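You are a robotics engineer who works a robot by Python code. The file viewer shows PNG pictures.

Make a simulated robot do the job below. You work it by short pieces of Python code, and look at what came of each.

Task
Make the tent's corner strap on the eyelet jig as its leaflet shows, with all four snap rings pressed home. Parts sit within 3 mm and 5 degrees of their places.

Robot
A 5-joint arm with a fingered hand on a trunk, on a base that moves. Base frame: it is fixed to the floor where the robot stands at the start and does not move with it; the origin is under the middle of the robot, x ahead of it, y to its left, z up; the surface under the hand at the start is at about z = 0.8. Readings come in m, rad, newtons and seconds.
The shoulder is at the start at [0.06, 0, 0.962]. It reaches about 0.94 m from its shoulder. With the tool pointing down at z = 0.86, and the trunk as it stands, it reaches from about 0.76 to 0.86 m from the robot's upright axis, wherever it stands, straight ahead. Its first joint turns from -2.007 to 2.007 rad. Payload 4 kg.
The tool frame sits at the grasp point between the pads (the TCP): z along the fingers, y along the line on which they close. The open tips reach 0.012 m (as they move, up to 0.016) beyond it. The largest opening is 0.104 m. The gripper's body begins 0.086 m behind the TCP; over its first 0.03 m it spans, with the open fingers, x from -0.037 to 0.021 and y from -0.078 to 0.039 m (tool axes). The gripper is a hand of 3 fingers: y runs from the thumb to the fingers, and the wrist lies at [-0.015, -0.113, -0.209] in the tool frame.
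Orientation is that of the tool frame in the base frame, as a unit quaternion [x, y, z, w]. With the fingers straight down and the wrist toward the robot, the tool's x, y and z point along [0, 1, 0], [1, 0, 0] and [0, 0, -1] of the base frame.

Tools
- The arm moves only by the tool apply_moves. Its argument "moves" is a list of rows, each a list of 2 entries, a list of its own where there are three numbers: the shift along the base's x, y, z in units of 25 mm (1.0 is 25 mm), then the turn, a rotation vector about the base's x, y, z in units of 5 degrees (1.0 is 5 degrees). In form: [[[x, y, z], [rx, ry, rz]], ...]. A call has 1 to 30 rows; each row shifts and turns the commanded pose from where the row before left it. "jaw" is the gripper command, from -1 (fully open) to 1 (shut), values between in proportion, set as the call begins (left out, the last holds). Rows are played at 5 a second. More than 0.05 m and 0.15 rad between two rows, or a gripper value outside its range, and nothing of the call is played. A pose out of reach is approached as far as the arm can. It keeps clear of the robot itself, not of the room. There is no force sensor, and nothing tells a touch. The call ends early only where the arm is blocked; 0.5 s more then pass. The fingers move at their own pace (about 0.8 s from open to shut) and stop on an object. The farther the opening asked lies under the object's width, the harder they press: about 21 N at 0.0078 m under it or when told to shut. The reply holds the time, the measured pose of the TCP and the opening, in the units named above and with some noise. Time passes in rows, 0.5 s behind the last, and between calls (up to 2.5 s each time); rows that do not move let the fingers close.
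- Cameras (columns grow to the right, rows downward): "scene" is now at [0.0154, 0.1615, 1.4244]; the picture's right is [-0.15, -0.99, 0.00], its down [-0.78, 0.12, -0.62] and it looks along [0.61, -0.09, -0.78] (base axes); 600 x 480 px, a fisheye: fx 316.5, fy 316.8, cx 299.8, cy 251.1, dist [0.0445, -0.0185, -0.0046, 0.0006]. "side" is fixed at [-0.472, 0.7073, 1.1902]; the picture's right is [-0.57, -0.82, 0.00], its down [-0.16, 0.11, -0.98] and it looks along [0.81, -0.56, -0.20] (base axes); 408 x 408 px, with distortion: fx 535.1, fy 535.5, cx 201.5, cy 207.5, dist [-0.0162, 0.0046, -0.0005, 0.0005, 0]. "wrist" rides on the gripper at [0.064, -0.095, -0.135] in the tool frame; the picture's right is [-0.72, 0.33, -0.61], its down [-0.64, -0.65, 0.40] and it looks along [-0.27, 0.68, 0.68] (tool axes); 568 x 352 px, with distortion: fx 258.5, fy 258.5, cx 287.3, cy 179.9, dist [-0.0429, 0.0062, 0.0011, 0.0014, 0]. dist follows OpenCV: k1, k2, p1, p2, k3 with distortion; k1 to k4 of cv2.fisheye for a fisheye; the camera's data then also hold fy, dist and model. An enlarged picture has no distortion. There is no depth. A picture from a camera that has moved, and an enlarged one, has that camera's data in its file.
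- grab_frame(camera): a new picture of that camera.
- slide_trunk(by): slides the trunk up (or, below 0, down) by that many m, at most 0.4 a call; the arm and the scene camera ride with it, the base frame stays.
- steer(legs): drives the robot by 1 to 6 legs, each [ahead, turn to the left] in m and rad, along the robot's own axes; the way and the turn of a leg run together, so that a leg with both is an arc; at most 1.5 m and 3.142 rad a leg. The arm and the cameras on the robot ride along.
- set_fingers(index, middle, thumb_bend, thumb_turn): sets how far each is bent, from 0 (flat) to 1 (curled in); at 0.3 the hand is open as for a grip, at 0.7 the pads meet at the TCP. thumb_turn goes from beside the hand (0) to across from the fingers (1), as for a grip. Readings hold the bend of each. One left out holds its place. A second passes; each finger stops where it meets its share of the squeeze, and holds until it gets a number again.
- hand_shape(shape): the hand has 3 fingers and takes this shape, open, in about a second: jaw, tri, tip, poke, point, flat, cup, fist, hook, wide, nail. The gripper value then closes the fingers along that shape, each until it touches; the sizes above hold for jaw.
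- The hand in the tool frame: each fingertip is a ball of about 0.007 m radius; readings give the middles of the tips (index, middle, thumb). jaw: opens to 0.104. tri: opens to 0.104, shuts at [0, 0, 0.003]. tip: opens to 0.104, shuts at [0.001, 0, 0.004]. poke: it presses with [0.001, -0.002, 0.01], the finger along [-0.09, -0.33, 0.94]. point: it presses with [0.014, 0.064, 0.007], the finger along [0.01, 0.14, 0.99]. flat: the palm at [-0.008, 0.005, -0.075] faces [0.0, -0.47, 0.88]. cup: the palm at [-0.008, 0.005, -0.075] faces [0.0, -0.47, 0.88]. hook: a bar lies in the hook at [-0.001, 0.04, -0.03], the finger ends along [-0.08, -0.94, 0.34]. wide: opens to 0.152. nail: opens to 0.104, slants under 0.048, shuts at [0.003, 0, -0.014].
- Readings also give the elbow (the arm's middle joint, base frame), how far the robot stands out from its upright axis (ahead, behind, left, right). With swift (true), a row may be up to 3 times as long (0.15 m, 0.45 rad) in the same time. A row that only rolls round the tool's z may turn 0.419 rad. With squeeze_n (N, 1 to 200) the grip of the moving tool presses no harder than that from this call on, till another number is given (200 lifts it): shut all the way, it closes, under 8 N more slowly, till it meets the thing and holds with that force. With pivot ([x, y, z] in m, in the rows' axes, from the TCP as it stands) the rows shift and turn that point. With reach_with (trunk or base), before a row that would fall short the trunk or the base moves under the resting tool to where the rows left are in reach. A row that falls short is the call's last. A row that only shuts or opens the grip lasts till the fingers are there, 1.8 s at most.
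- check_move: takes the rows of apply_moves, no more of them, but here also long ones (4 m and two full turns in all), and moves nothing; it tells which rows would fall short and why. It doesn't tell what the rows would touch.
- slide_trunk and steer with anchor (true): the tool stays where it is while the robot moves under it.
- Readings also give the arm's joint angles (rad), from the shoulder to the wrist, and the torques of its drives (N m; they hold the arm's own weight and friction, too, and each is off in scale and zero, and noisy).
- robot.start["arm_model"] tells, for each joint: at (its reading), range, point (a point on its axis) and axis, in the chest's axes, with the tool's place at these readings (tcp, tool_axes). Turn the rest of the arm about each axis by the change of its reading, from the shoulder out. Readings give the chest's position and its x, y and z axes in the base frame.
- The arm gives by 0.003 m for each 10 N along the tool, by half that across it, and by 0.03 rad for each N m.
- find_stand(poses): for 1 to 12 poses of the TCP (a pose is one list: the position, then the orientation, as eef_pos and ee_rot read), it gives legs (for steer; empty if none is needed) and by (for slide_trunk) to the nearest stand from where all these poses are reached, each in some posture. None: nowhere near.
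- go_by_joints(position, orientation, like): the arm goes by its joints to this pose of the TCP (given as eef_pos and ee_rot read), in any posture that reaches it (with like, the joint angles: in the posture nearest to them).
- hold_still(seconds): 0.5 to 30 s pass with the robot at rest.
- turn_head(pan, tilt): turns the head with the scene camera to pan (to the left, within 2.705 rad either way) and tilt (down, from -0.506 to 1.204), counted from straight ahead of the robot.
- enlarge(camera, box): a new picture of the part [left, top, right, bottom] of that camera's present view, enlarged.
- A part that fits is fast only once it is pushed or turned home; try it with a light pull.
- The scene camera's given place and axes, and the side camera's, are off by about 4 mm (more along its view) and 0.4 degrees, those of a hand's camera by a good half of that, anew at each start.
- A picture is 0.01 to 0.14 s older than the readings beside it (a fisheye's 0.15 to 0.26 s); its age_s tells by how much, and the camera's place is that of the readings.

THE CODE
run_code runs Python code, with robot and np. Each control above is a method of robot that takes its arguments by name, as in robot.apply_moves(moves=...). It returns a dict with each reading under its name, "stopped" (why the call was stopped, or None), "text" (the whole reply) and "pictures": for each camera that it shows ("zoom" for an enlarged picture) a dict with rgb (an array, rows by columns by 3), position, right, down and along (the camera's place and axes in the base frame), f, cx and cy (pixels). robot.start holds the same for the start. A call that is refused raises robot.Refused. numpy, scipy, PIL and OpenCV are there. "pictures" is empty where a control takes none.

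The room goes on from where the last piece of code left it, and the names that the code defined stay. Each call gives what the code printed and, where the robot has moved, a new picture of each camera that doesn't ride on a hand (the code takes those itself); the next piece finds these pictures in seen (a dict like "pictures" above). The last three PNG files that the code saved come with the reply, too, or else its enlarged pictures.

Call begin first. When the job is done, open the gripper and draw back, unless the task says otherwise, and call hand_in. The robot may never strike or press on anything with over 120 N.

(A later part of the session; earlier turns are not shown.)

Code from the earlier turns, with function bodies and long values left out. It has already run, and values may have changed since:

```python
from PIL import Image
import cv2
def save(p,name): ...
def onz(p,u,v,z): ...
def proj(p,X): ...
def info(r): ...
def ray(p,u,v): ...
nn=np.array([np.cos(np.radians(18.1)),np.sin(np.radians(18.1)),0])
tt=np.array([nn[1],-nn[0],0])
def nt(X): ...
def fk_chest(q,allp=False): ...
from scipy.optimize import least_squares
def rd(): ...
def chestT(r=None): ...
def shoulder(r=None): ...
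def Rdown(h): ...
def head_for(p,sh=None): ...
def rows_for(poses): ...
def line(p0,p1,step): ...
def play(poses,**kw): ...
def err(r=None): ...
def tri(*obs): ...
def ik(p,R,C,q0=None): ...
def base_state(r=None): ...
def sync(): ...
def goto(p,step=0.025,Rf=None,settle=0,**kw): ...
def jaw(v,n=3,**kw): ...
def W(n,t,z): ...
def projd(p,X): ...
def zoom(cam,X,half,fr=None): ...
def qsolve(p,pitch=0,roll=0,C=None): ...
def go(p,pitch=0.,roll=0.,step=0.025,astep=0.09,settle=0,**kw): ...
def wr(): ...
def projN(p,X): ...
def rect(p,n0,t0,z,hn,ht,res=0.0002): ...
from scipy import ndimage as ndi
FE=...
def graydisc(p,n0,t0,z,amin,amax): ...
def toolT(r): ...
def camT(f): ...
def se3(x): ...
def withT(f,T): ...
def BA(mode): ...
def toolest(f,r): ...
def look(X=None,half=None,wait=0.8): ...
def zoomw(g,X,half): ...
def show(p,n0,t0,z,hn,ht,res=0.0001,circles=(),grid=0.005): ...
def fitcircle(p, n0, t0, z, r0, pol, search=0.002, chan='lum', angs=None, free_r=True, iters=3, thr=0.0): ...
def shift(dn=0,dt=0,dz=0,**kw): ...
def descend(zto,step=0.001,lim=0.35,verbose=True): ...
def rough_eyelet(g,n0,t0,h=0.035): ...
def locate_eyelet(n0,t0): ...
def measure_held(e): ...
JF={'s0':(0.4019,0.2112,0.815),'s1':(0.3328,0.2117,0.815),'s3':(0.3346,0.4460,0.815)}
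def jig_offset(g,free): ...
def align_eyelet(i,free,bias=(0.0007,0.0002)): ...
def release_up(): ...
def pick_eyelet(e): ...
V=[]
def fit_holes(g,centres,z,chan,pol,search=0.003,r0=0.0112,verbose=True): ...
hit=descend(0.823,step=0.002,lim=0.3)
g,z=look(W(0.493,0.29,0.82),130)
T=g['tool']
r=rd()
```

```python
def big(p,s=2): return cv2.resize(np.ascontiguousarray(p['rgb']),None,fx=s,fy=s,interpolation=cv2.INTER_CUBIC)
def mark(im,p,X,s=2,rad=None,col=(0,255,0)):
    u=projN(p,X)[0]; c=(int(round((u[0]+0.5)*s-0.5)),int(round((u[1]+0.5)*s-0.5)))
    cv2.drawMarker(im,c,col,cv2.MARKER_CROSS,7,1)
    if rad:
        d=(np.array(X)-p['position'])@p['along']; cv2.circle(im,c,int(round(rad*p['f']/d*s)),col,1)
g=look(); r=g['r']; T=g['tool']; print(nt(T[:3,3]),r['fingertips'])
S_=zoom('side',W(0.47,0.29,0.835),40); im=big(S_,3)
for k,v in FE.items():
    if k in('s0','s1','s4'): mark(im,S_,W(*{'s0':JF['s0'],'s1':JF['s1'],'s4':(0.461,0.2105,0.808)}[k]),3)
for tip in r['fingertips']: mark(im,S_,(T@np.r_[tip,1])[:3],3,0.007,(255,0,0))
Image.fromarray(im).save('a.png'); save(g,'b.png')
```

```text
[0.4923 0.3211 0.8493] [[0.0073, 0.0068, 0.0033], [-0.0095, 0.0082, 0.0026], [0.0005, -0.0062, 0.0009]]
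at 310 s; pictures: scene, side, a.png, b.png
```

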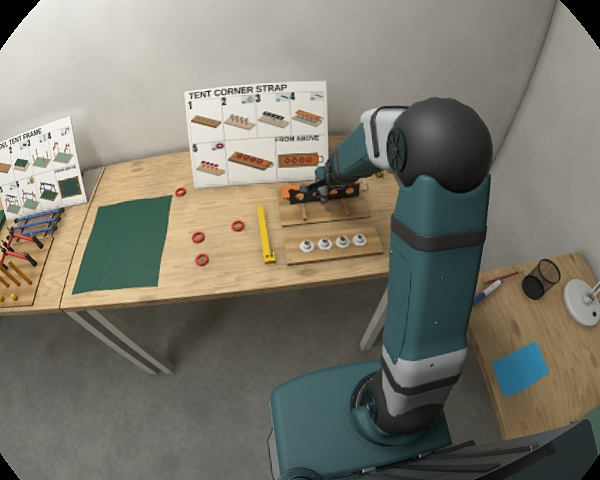

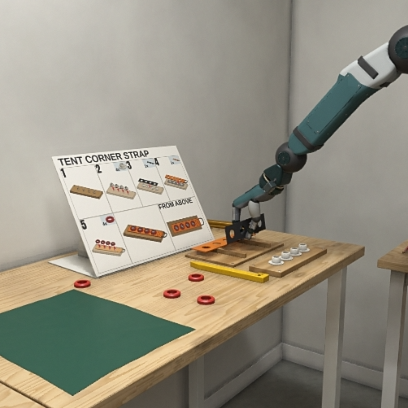

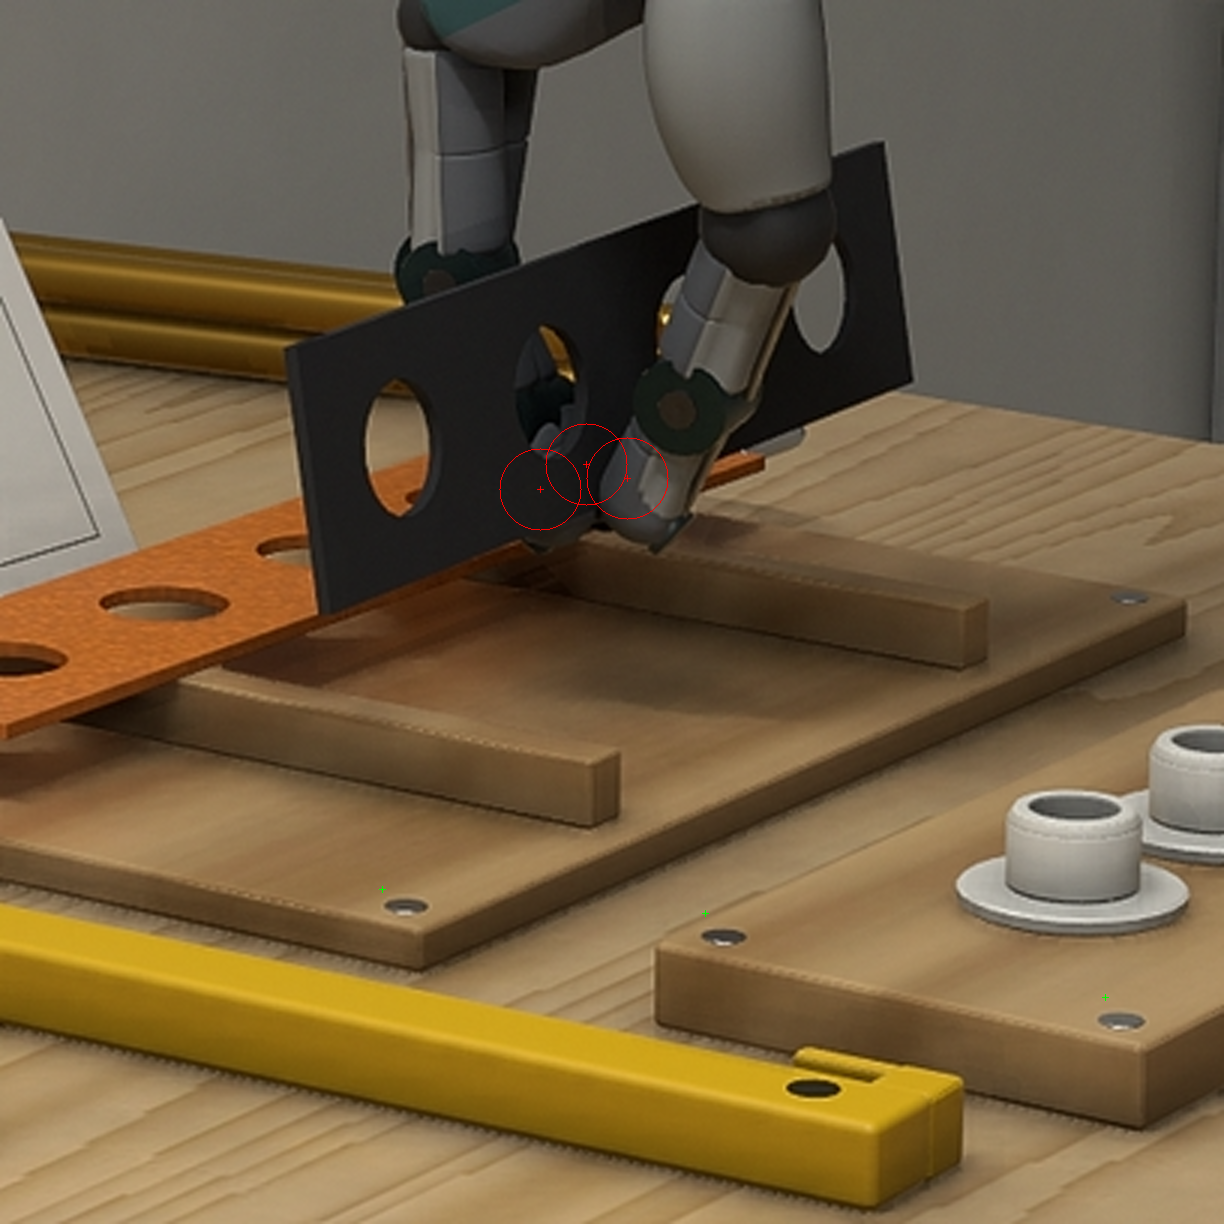

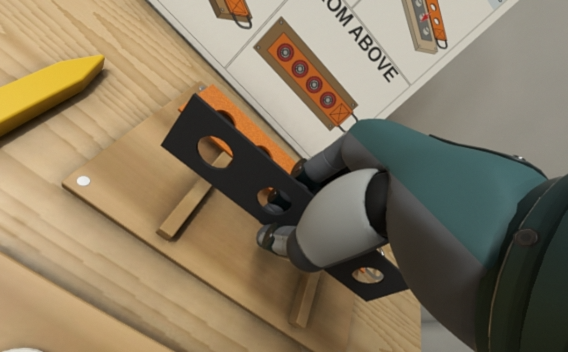

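```python
def sidecal(p,du=20/3/2725,dv=21/3/2725):
    q=dict(p); q['cx']=p['cx']+du*p['f']; q['cy']=p['cy']+dv*p['f']; return q
Sc=sidecal(S_)
for a,b in [((328,612),(162,143)),((299,347),(196,93)),((913,381),(367,300))]:
    X,e=tri((Sc,(a[0]+0.5)/3-0.5,(a[1]+0.5)/3-0.5),(g,*b)); print(nt(X),e,(np.linalg.inv(T)@np.r_[X,1])[:3])
```

```text
[0.4915 0.2326 0.8473] [0.7553 0.7553] [ 0.0885 -0.0006  0.002 ]
[0.4982 0.2332 0.8904] [1.0937 1.0937] [ 0.0879  0.0061 -0.0411]
[0.4969 0.4255 0.8475] [0.7983 0.7983] [-0.1043  0.0044  0.0018]
at 310 s; pictures: none, as the robot has not moved
```

```python
go(W(0.472,0.321,0.845),pitch=0.1,step=0.008,astep=0.04); go(W(0.472,0.321,0.828),pitch=0.1,step=0.005)
hit=descend(0.8205,step=0.0015,lim=0.2)
g=look(); save(g,'a.png'); print(hit,nt(g['tool'][:3,3]),g['r']['opening'])
save(zoom('side',W(0.47,0.30,0.825),40),'b.png')
```

```text
z 0.8265 [0.4726 0.32   0.8271] [0. 0. 0. 0. 0.] 0.0048
  z 0.8250 [0.4716 0.3204 0.8248] [ 0.08 -0.08 -0.76  0.12 -0.03] 0.0037
  z 0.8235 [0.4716 0.3206 0.8243] [-0.09 -0.26  0.    0.09 -0.03] 0.0037
  z 0.8220 [0.4708 0.3206 0.8226] [ 0.    1.19  0.78  0.21 -0.06] 0.0047
True [0.4712 0.321  0.8232] 0.0048
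at 315 s; pictures: scene, side, a.png, b.png
```

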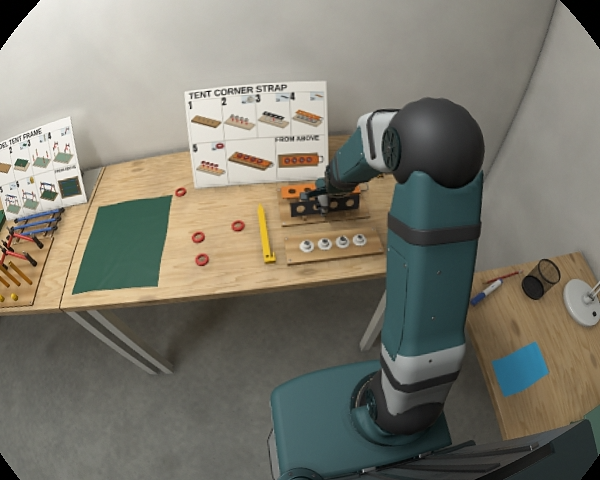

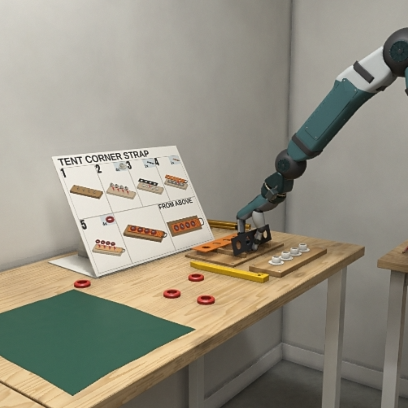

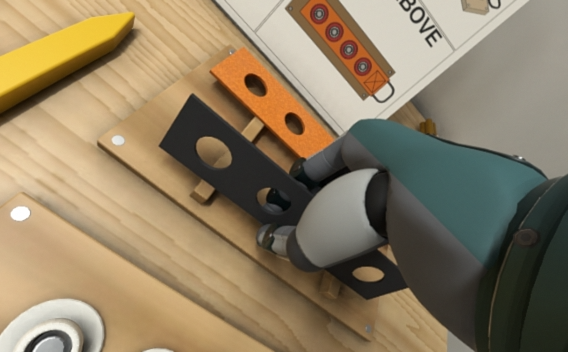

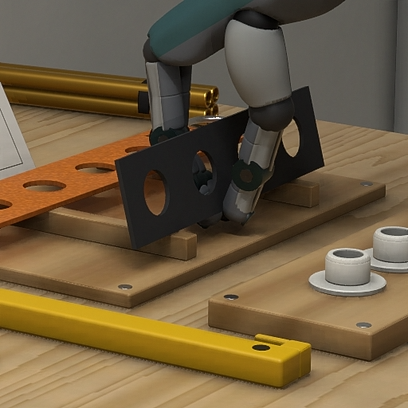

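```python
def jv(op): return 1-2*op/0.1035
frames=[]
for op,n_,pi_ in [(0.012,0.475,0.1),(0.021,0.480,0.07),(0.030,0.485,0.03)]:
    go(W(n_,0.321,0.8232),pitch=pi_,jaw=float(jv(op)),settle=2)
    r=rd(); print(r['opening'],r['joint torques']); frames.append(zoom('side',W(0.48,0.30,0.825),40)['rgb'])
Image.fromarray(np.hstack(frames)).save('a.png'); save(look(),'b.png')
```

```text
0.0128 [-0.12, -12.82, 0.07, -6.69, 0.0, -0.5, -0.04]
0.0221 [-0.17, -12.81, -0.06, -6.92, -0.04, -0.49, 0.0]
0.0321 [0.09, -12.82, -0.2, -7.06, -0.06, -0.53, 0.01]
at 320 s; pictures: scene, side, a.png, b.png
```

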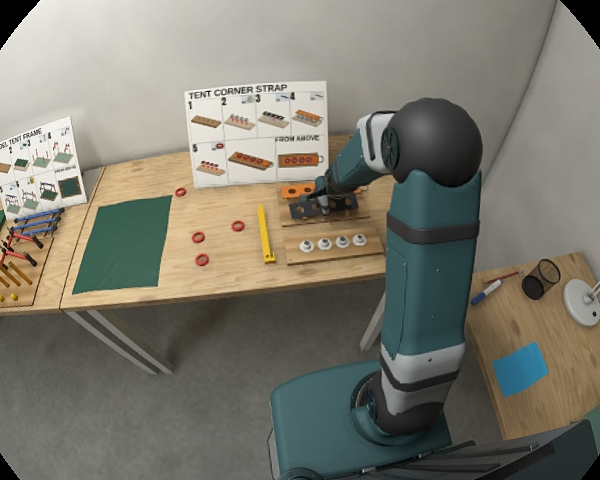

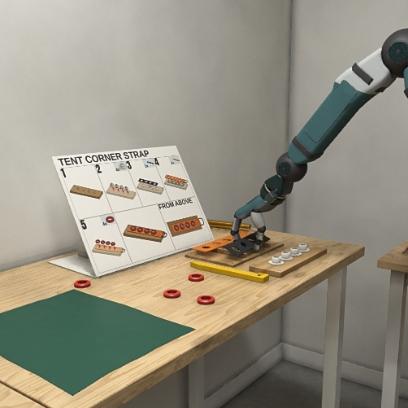

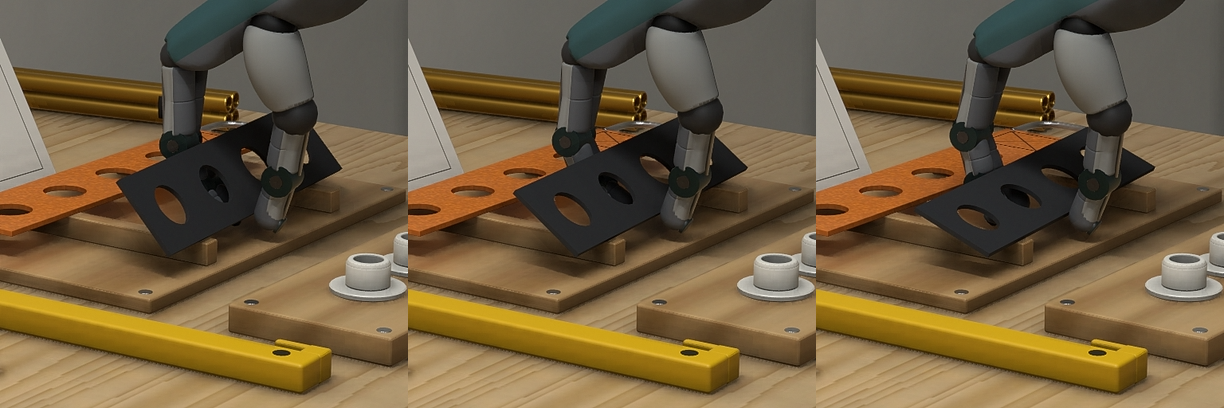

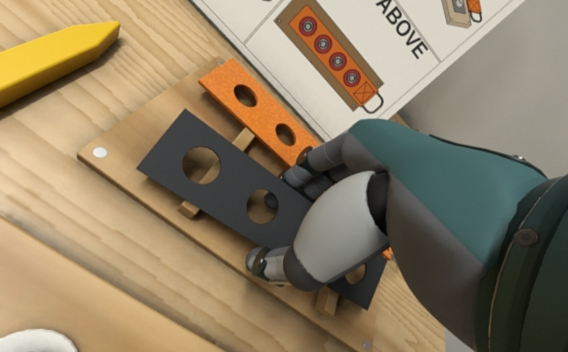

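```python
for op,n_,pi_ in [(0.040,0.489,0.0),(0.049,0.491,0.0)]:
    go(W(n_,0.321,0.8232),pitch=pi_,jaw=float(jv(op)),settle=2)
g=look(); r=g['r']; T=g['tool']; print(nt(T[:3,3]),r['fingertips'],r['opening']); save(g,'b.png')
S_=sidecal(zoom('side',W(0.49,0.30,0.825),34)); im=big(S_,3)
for tip in r['fingertips']: mark(im,S_,(T@np.r_[tip,1])[:3],3,0.007,(255,0,0))
hs=fit_holes(g,[(0.491,0.2585+0.046*i) for i in range(2)],0.821,'sat',-1)
n0=hs[0][0]
for t_ in (0.2325,0.28,0.321,0.37,0.424):
    for dn in (-0.022,0.022): mark(im,S_,W(n0+dn,t_,0.821),3)
mark(im,S_,W(*JF['s0']),3); mark(im,S_,W(0.461,0.2105,0.808),3)
Image.fromarray(im).save('a.png')
```

```text
[0.4893 0.3211 0.823 ] [[0.0091, 0.0308, 0.0041], [-0.0088, 0.0315, 0.0038], [-0.0009, -0.0329, 0.0028]] 0.0486
   hole [0.4838 0.2585 0.0112] 63
   hole [0.4879 0.3043 0.011 ] 67
at 322 s; pictures: scene, side, b.png, a.png
```

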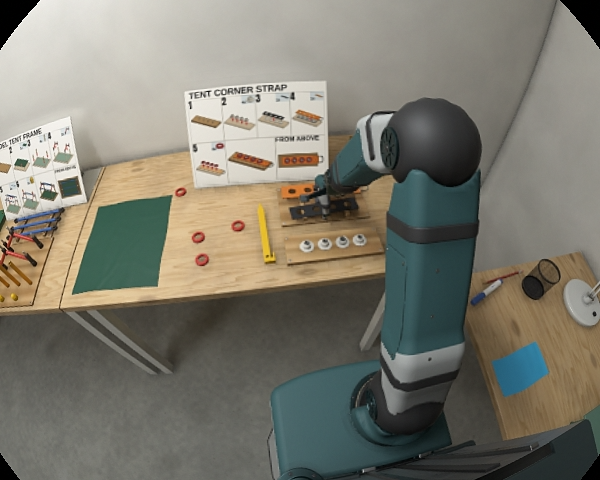

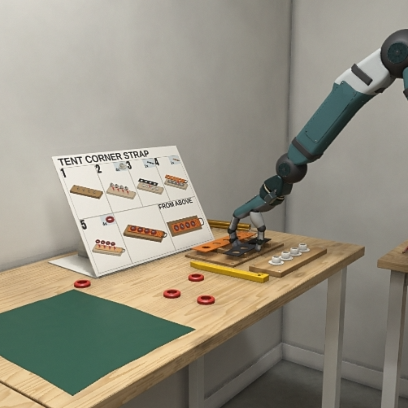

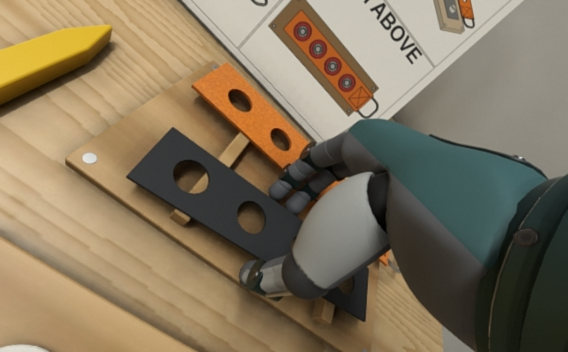

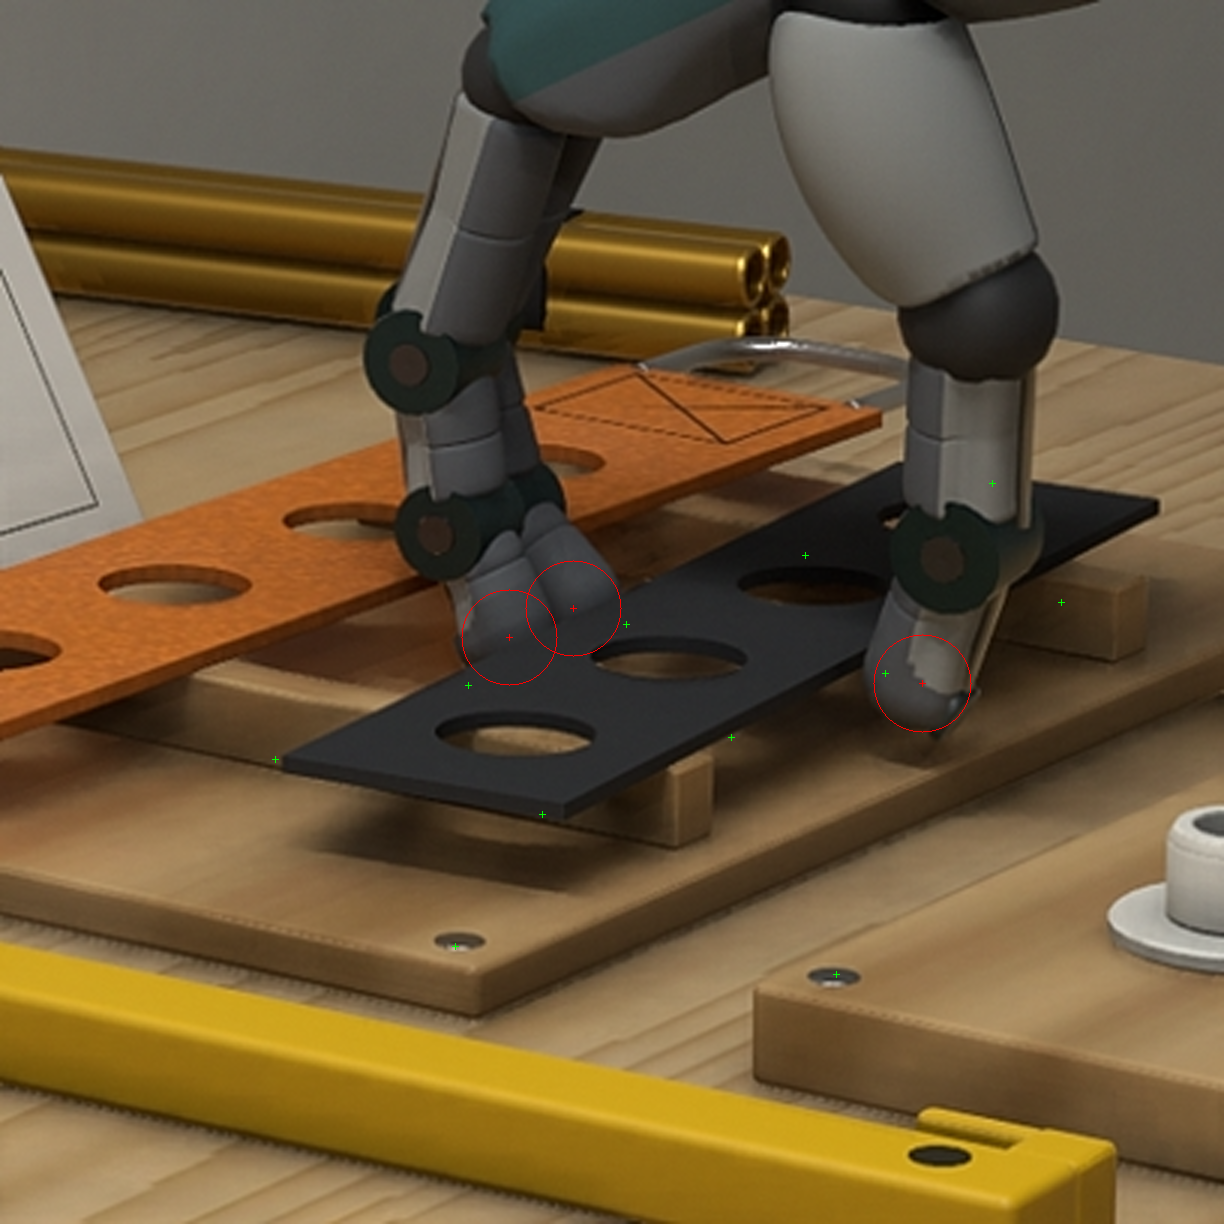

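```python
go(W(0.4905,0.321,0.826),pitch=-0.02,settle=1)
r=jaw(jv(0.0455),n=3,squeeze_n=5); print(r['opening'],r['fingertips'])
r=jaw(jv(0.0405),n=4); print(r['opening'],r['fingertips'])
g=look(); r=g['r']; T=g['tool']; print(nt(T[:3,3]),r['fingertips'],r['opening']); save(g,'b.png')
S_=sidecal(zoom('side',W(0.49,0.30,0.825),34)); im=big(S_,3)
for tip in r['fingertips']: mark(im,S_,(T@np.r_[tip,1])[:3],3,0.007,(255,0,0))
hs=fit_holes(g,[(0.487,0.2585+0.046*i) for i in range(2)],0.822,'sat',-1,search=0.004)
Image.fromarray(im).save('a.png')
```

```text
0.0468 [[0.0085, 0.0296, 0.0045], [-0.0089, 0.0297, 0.0042], [-0.0006, -0.0311, 0.0031]]
0.0408 [[0.0093, 0.0273, 0.0038], [-0.0089, 0.0275, 0.0039], [-0.0003, -0.0287, 0.003]]
[0.4901 0.3211 0.8264] [[0.008, 0.0279, 0.0034], [-0.0089, 0.0275, 0.0039], [-0.0003, -0.0287, 0.003]] 0.041
   hole [0.4872 0.2583 0.0112] 59
   hole [0.4896 0.3041 0.0109] 57
at 326 s; pictures: scene, side, b.png, a.png
```

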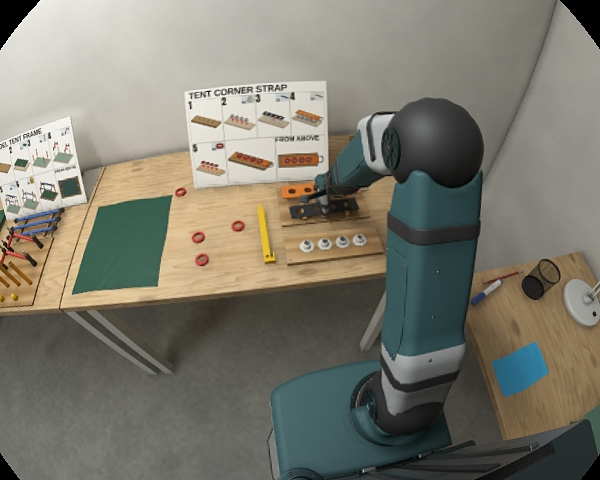

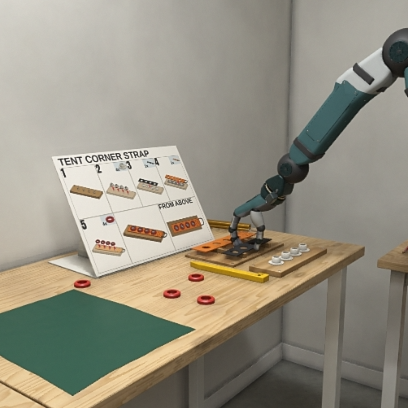

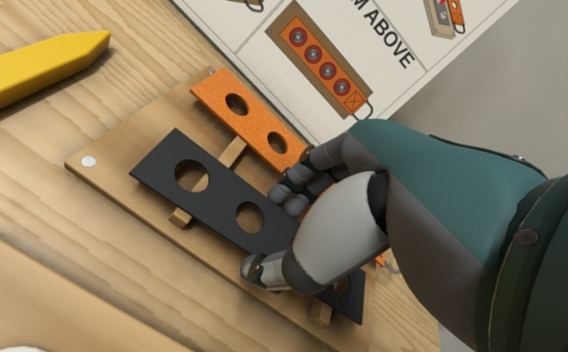

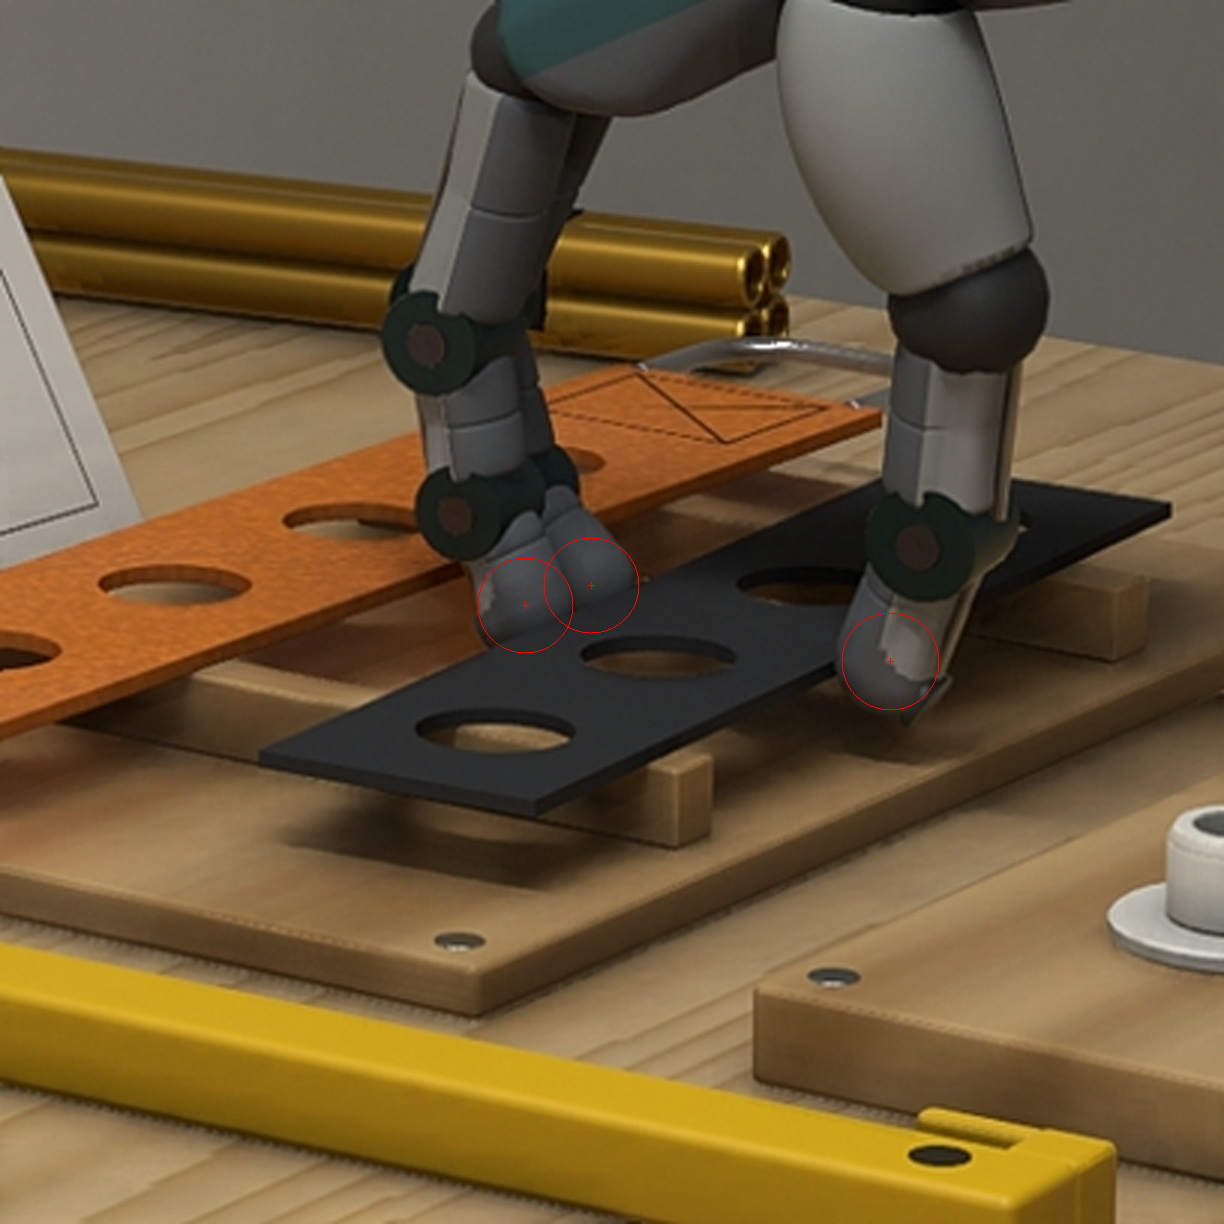

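```python
shift(dz=0.006,step=0.002,settle=1)
g=look(wait=1.5); r=g['r']; T=g['tool']; print(nt(T[:3,3]),r['fingertips'],r['opening']); save(g,'b.png')
S_=sidecal(zoom('side',W(0.49,0.30,0.825),34)); im=big(S_,2)
hs=fit_holes(g,[(0.487,0.2585),(0.4896,0.304)],0.828,'sat',-1,search=0.004)
Image.fromarray(im).save('a.png')
```

```text
[0.4897 0.3207 0.8321] [[0.0075, 0.0282, 0.0042], [-0.0089, 0.0275, 0.0039], [-0.0003, -0.0287, 0.003]] 0.0404
   hole [0.4895 0.2574 0.0113] 55
   hole [0.489  0.3036 0.0106] 40
at 329 s; pictures: scene, side, b.png, a.png
```

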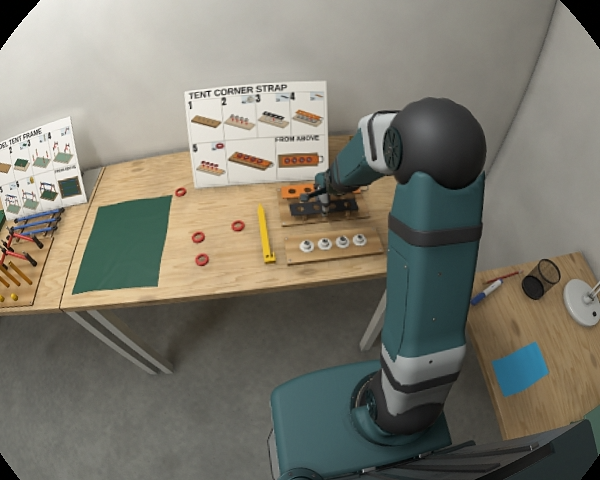

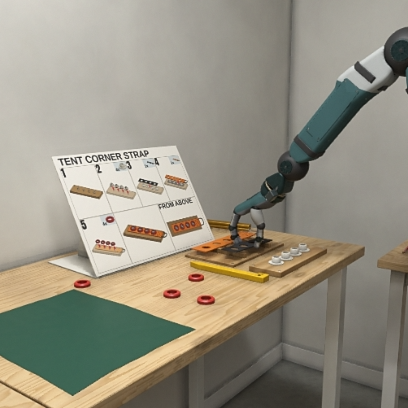

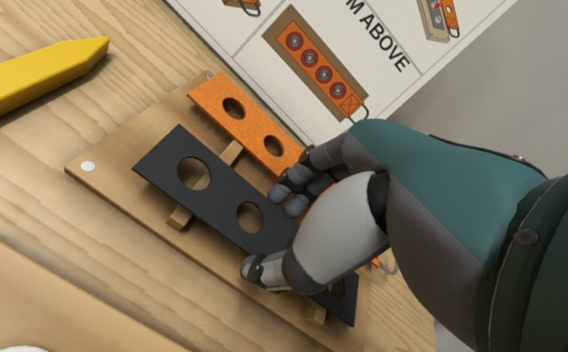

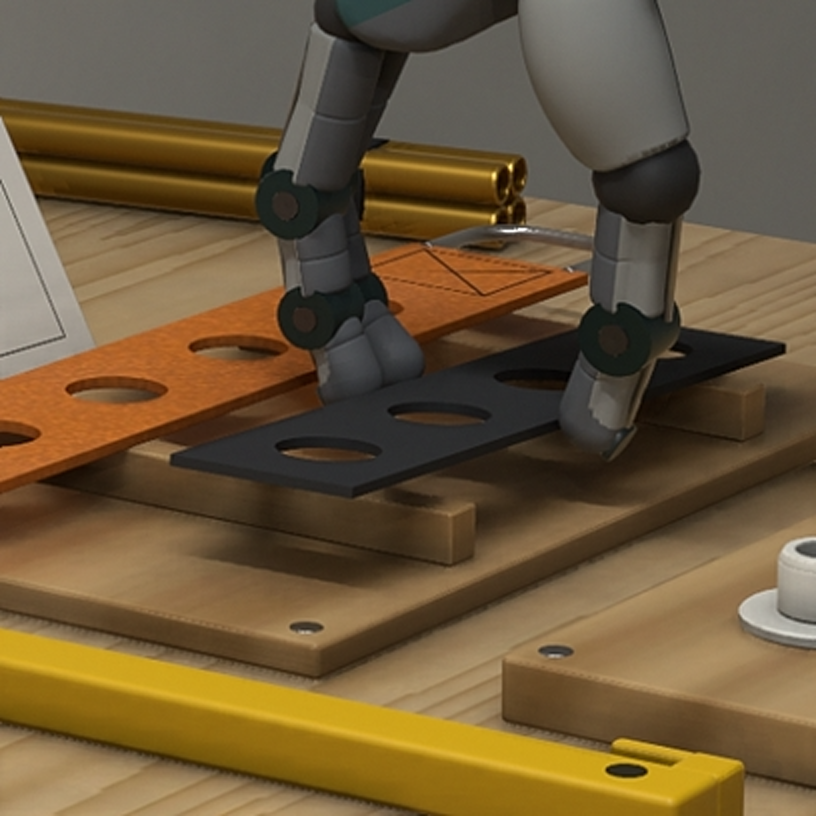

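```python
go(W(0.4905,0.321,0.8262),pitch=-0.02,step=0.002,settle=1)
r=jaw(jv(0.048),n=3)
go(W(0.4905,0.327,0.826),pitch=-0.02,step=0.003,settle=1)
g=look(); T=g['tool']; print(nt(T[:3,3]))
hs=fit_holes(g,[(0.489,0.258),(0.4896,0.304)],0.822,'sat',-1,search=0.004)
tc=(hs[0][1]+0.069+(hs[1][1]+0.023 if hs[1] is not None else hs[0][1]+0.069))/2; print('centre',tc)
r=jaw(jv(0.0435),n=3,squeeze_n=8); print(r['opening'],r['fingertips'])
r=jaw(jv(0.0385),n=4); print(r['opening'],r['fingertips'])
g=look(); T=g['tool']; print(nt(T[:3,3]))
hs=fit_holes(g,[(0.489,0.258),(0.4896,0.304)],0.822,'sat',-1,search=0.004)
Sa=sidecal(zoom('side',W(0.49,0.30,0.825),34))
shift(dz=0.008,step=0.002,settle=1)
g=look(wait=1.5); r=g['r']; T=g['tool']; print(nt(T[:3,3]),r['fingertips'],r['opening']); save(g,'b.png')
Sb=sidecal(zoom('side',W(0.49,0.30,0.825),34))
Image.fromarray(np.hstack([big(Sa),big(Sb)])).save('a.png')
```

```text
[0.4902 0.3268 0.8252]
   hole [0.4893 0.2577 0.0112] 48
   hole [0.4904 0.3037 0.0108] 66
centre 0.32671415016089533
0.0434 [[0.009, 0.0284, 0.0043], [-0.0093, 0.0286, 0.0029], [0.0002, -0.03, 0.0023]]
0.0402 [[0.0094, 0.0271, 0.0032], [-0.0079, 0.0278, 0.0038], [0.0009, -0.0282, 0.0027]]
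[0.4902 0.3268 0.8251]
   hole [0.4902 0.257  0.0113] 46
   hole [0.4905 0.3033 0.011 ] 54
[0.4897 0.3263 0.8333] [[0.0077, 0.0271, 0.0045], [-0.0087, 0.0261, 0.0036], [0.0004, -0.028, 0.0032]] 0.0405
at 340 s; pictures: scene, side, b.png, a.png
```

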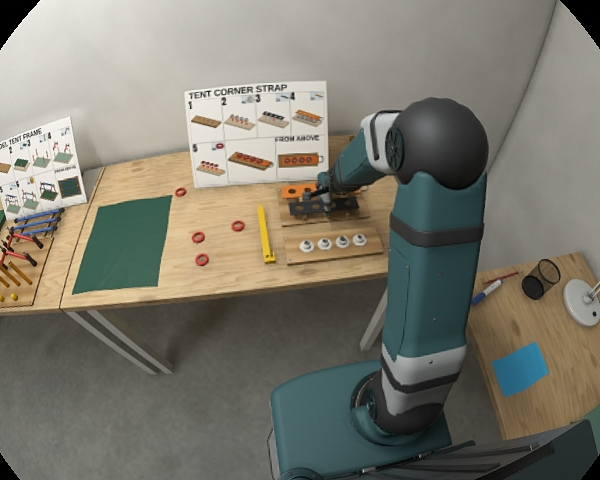

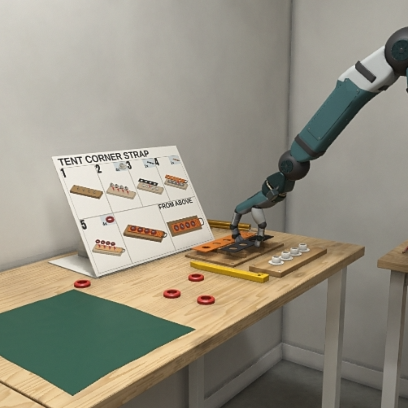

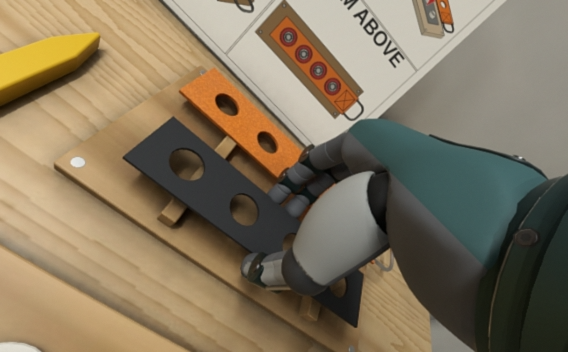

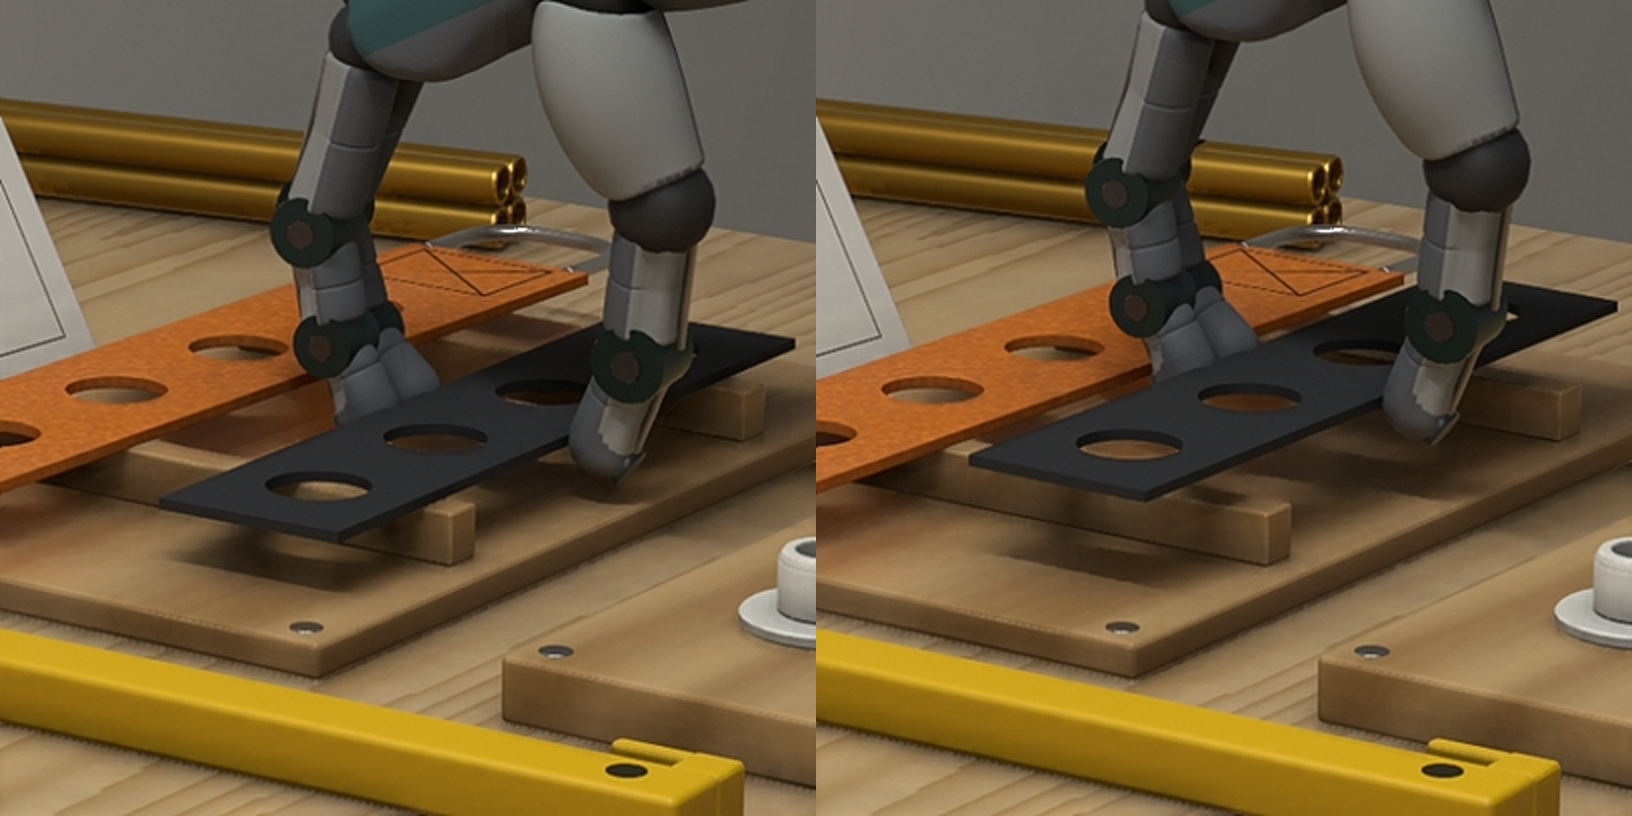

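```python
BLK=dict(t0=-0.096,t1=0.096,w=0.044,h=0.0028,r=0.0112,chan='blk')
ORG=dict(t0=-0.069-0.0315,t1=0.069+0.0625,w=0.050,h=0.0028,r=0.0112,chan='org')
def strip_pts(M):
    P=[];N=[]
    for t_ in np.arange(M['t0']+0.003,M['t1']-0.002,0.003):
        for s in (-1,1): P.append([s*M['w']/2,t_]); N.append([s,0])
    for n_ in np.arange(-M['w']/2+0.003,M['w']/2-0.002,0.002):
        P.append([n_,M['t0']]); N.append([0,-1]); P.append([n_,M['t1']]); N.append([0,1])
    for i in range(4):
        for a in np.arange(0,2*np.pi,0.2):
            P.append([M['r']*np.sin(a),-0.069+0.046*i+M['r']*np.cos(a)]); N.append([-np.sin(a),-np.cos(a)])
    return np.array(P),np.array(N,float)
def strip_world(x,P,dz=0):
    # x: n,t,z(top), yaw (n per t), slope along t, slope along n
    n_=x[0]+P[:,0]*np.cos(x[3])+P[:,1]*np.sin(x[3]); t_=x[1]+P[:,1]*np.cos(x[3])-P[:,0]*np.sin(x[3])
    z_=x[2]+P[:,1]*x[4]+P[:,0]*x[5]+dz
    return n_[:,None]*nn+t_[:,None]*tt+z_[:,None]*np.array([0,0,1.])
def valmap(p,chan):
    img=np.ascontiguousarray(p['rgb']).astype(np.float32)
    if chan=='blk': v=np.log(img[...,0]+8)*60
    else: v=-(img[...,0]-img[...,1]*0.8-img[...,2]*0.6)/(img[...,0]+10)*300
    return cv2.GaussianBlur(v,(0,0),0.7)
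def fit_strip(views,x0,M,prior=(0.01,0.01,0.003,0.1,0.05,0.1),searches=(0.004,0.002,0.001,0.0007)):
    P,N=strip_pts(M); x=np.array(x0,float); vals=[valmap(v,M['chan']) for v in views]; Tn=np.stack([-N[:,1],N[:,0]],1)
    for s in searches:
        data=[]
        for v,val in zip(views,vals):
            a=projN(v,strip_world(x,P)); b=projN(v,strip_world(x,P,-M['h']))
            tg=projN(v,strip_world(x,P+Tn*1e-4))-a; o=projN(v,strip_world(x,P+N*1e-4))-a
            nr=np.stack([-tg[:,1],tg[:,0]],1); nr/=np.linalg.norm(nr,axis=1)[:,None]; nr*=np.sign((nr*o).sum(1))[:,None]
            low=((b-a)*nr).sum(1)>0; c=np.where(low[:,None],b,a)
            sc=v['f']/((strip_world(x,P)-v['position'])@v['along'])
            ss=np.linspace(-1,1,61)[None,:]*np.maximum(s*sc,2.0)[:,None]
            uv=(c[:,None,:]+ss[...,None]*nr[:,None,:]).astype(np.float32)
            pr=cv2.remap(val,uv[...,0],uv[...,1],cv2.INTER_LINEAR,borderMode=cv2.BORDER_REPLICATE)
            gr=ndi.gaussian_filter1d(pr,2,axis=1,order=1,mode='nearest')/(ss[:,1]-ss[:,0])[:,None]
            k=gr.argmax(1); H,Wd=val.shape
            ok=(k>1)&(k<59)&(gr.max(1)>5)&(c[:,0]>4)&(c[:,0]<Wd-4)&(c[:,1]>4)&(c[:,1]<H-4)
            tgt=c+ss[np.arange(len(k)),k][:,None]*nr
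            data.append((v,ok,low,nr,tgt,sc))
        def f(y):
            res=[]
            for v,ok,low,nr,tgt,sc in data:
                c=projN(v,strip_world(y,P[ok],np.where(low[ok],-M['h'],0)))
                res.append(((c-tgt[ok])*nr[ok]).sum(1)/sc[ok]*1000)
            return np.r_[np.concatenate(res),(y-np.array(x0))/np.array(prior)*0.3]
        s_=least_squares(f,x,loss='cauchy',f_scale=max(0.2,s*150),x_scale=[.001,.001,.001,.01,.01,.03]); x=s_.x
    print('strip n,t,z %.4f %.4f %.4f yaw %.2f slope_t %.2f slope_n %.2f'%(*x[:3],*np.degrees(x[3:])),'inl',(np.abs(s_.fun)<0.3).sum(),[d[1].sum() for d in data])
    return x
def draw_strip(v,x,M,s=2):
    im=big(v,s); P,N=strip_pts(M)
    for u in projN(v,strip_world(x,P)): cv2.circle(im,(int(round((u[0]+.5)*s-.5)),int(round((u[1]+.5)*s-.5))),1,(0,255,0),-1)
    return im
def hcat(ims):
    H=max(i.shape[0] for i in ims); return np.hstack([np.pad(i,((0,H-i.shape[0]),(0,0),(0,0))) for i in ims])
x=fit_strip([g,Sb],[0.4903,0.3262,0.830,0,0,0],BLK)
shift(dz=0.022,step=0.005); go(W(0.369,0.3285,0.856),pitch=-0.02,step=0.012); go(W(0.369,0.3285,0.843),pitch=-0.02,step=0.004)
g=look(); T=g['tool']; c=nt(T[:3,3]); print(c,g['r']['opening'])
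Sb=sidecal(zoom('side',W(0.37,0.32,0.83),40))
x=fit_strip([g,Sb],[c[0],c[1],c[2]-0.003,0,0,0],BLK)
Image.fromarray(hcat([draw_strip(g,x,BLK),draw_strip(Sb,x,BLK)])).save('a.png')
print(jig_offset(g,[]))
```

```text
strip n,t,z 0.4903 0.3254 0.8321 yaw 0.24 slope_t 0.09 slope_n -0.22 inl 298 [np.int64(193), np.int64(220)]
[0.3676 0.3291 0.8426] 0.0403
strip n,t,z 0.3685 0.3282 0.8411 yaw 0.31 slope_t 0.93 slope_n -1.24 inl 302 [np.int64(204), np.int64(229)]
    s0 [0.4516 0.2852]
    s1 [0.8208 0.0971]
[0.0006 0.0002]
at 346 s; pictures: scene, side, a.png
```

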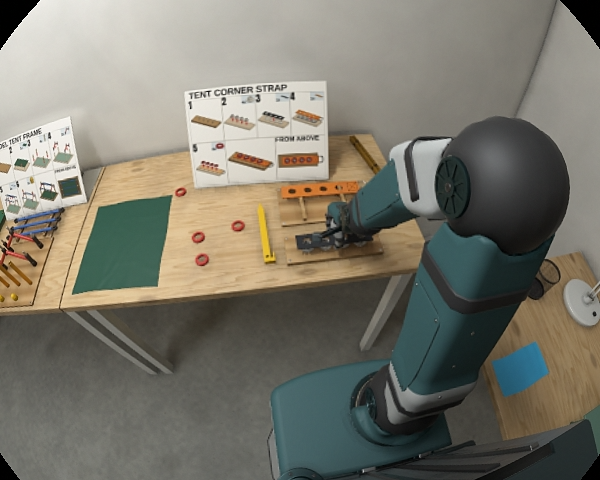

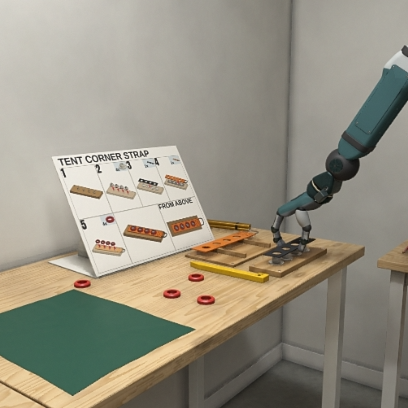

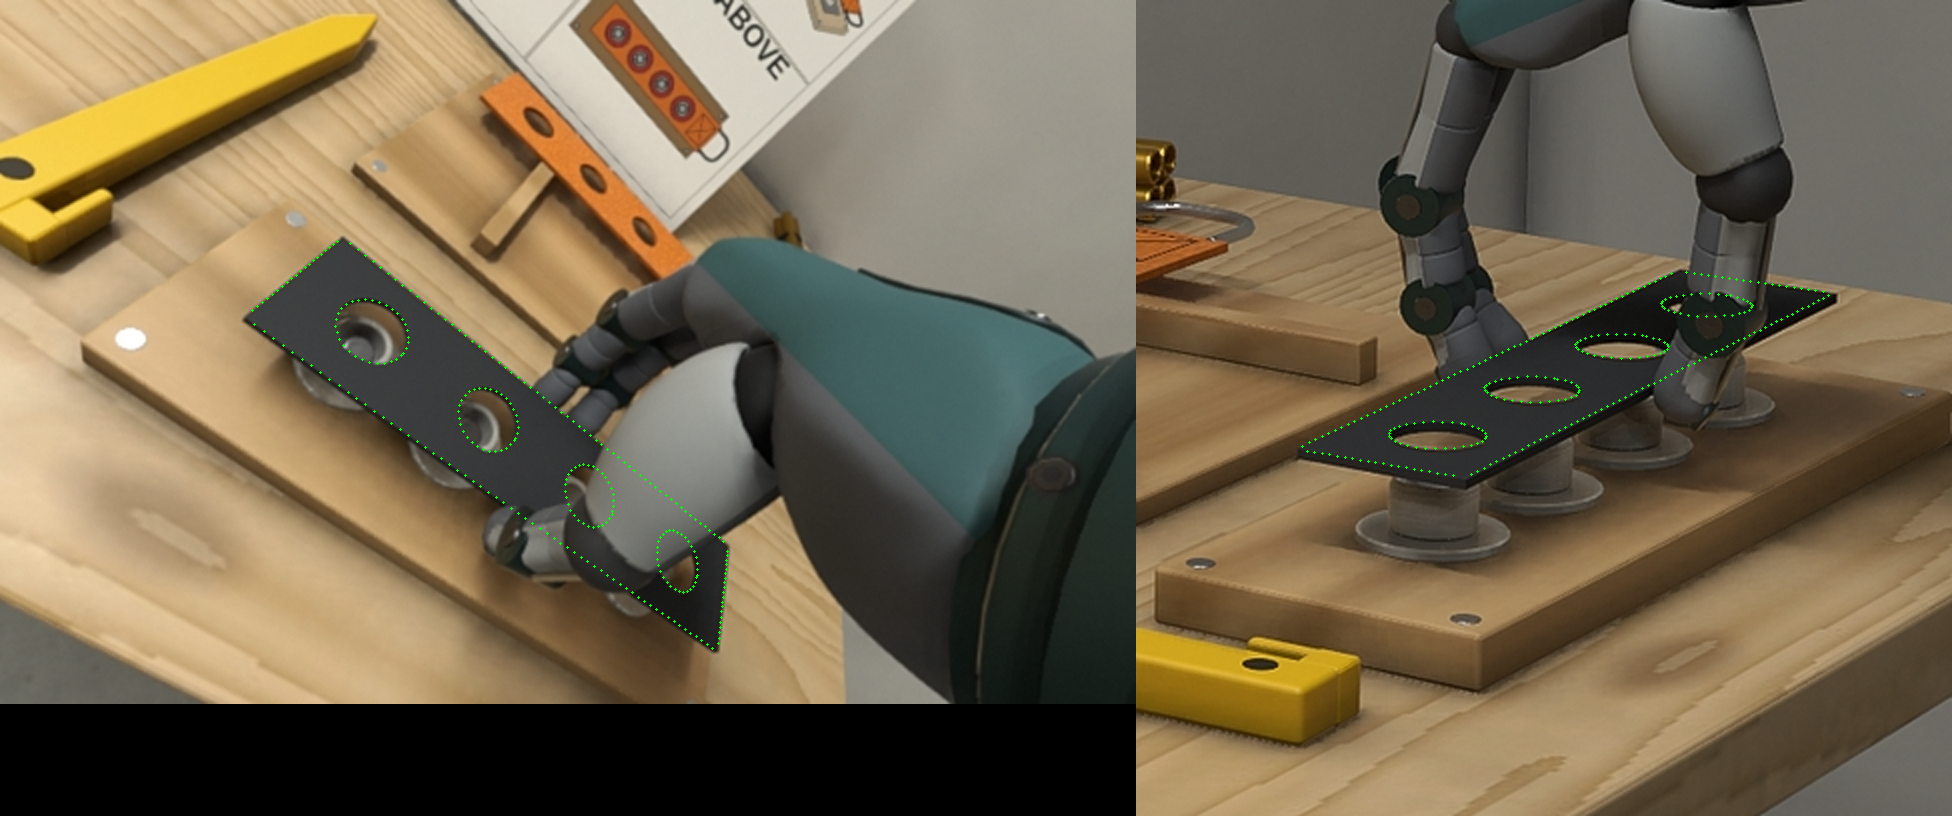

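```python
shift(dn=0.0007,dt=0.0002,dz=-0.006,step=0.003)
hit=descend(0.8295,step=0.0015,lim=0.3)
g=look(); T=g['tool']; c=nt(T[:3,3]); print(hit,c,g['r']['opening'])
Sb=sidecal(zoom('side',W(0.37,0.32,0.83),40))
x=fit_strip([g,Sb],[c[0],c[1],c[2]-0.002,0,0,0],BLK)
Image.fromarray(hcat([big(g),big(Sb)])).save('a.png')
```

```text
z 0.8355 [0.3672 0.3289 0.8351] [0. 0. 0. 0. 0.] 0.0403
  z 0.8340 [0.3681 0.3289 0.8345] [-0.6   0.74 -0.26  0.03 -0.02] 0.0403
  z 0.8325 [0.368  0.3296 0.8334] [-0.35  0.13 -0.19  0.06  0.02] 0.0403
  z 0.8310 [0.3675 0.3297 0.8306] [ 0.01  0.31 -0.19  0.04  0.01] 0.0403
  z 0.8295 [0.3681 0.329  0.8284] [-0.46  0.25  0.15  0.01 -0.02] 0.0403
False [0.3685 0.3292 0.8288] 0.0403
strip n,t,z 0.3693 0.3283 0.8274 yaw 0.31 slope_t 0.93 slope_n -1.19 inl 297 [np.int64(209), np.int64(216)]
at 350 s; pictures: scene, side, a.png
```

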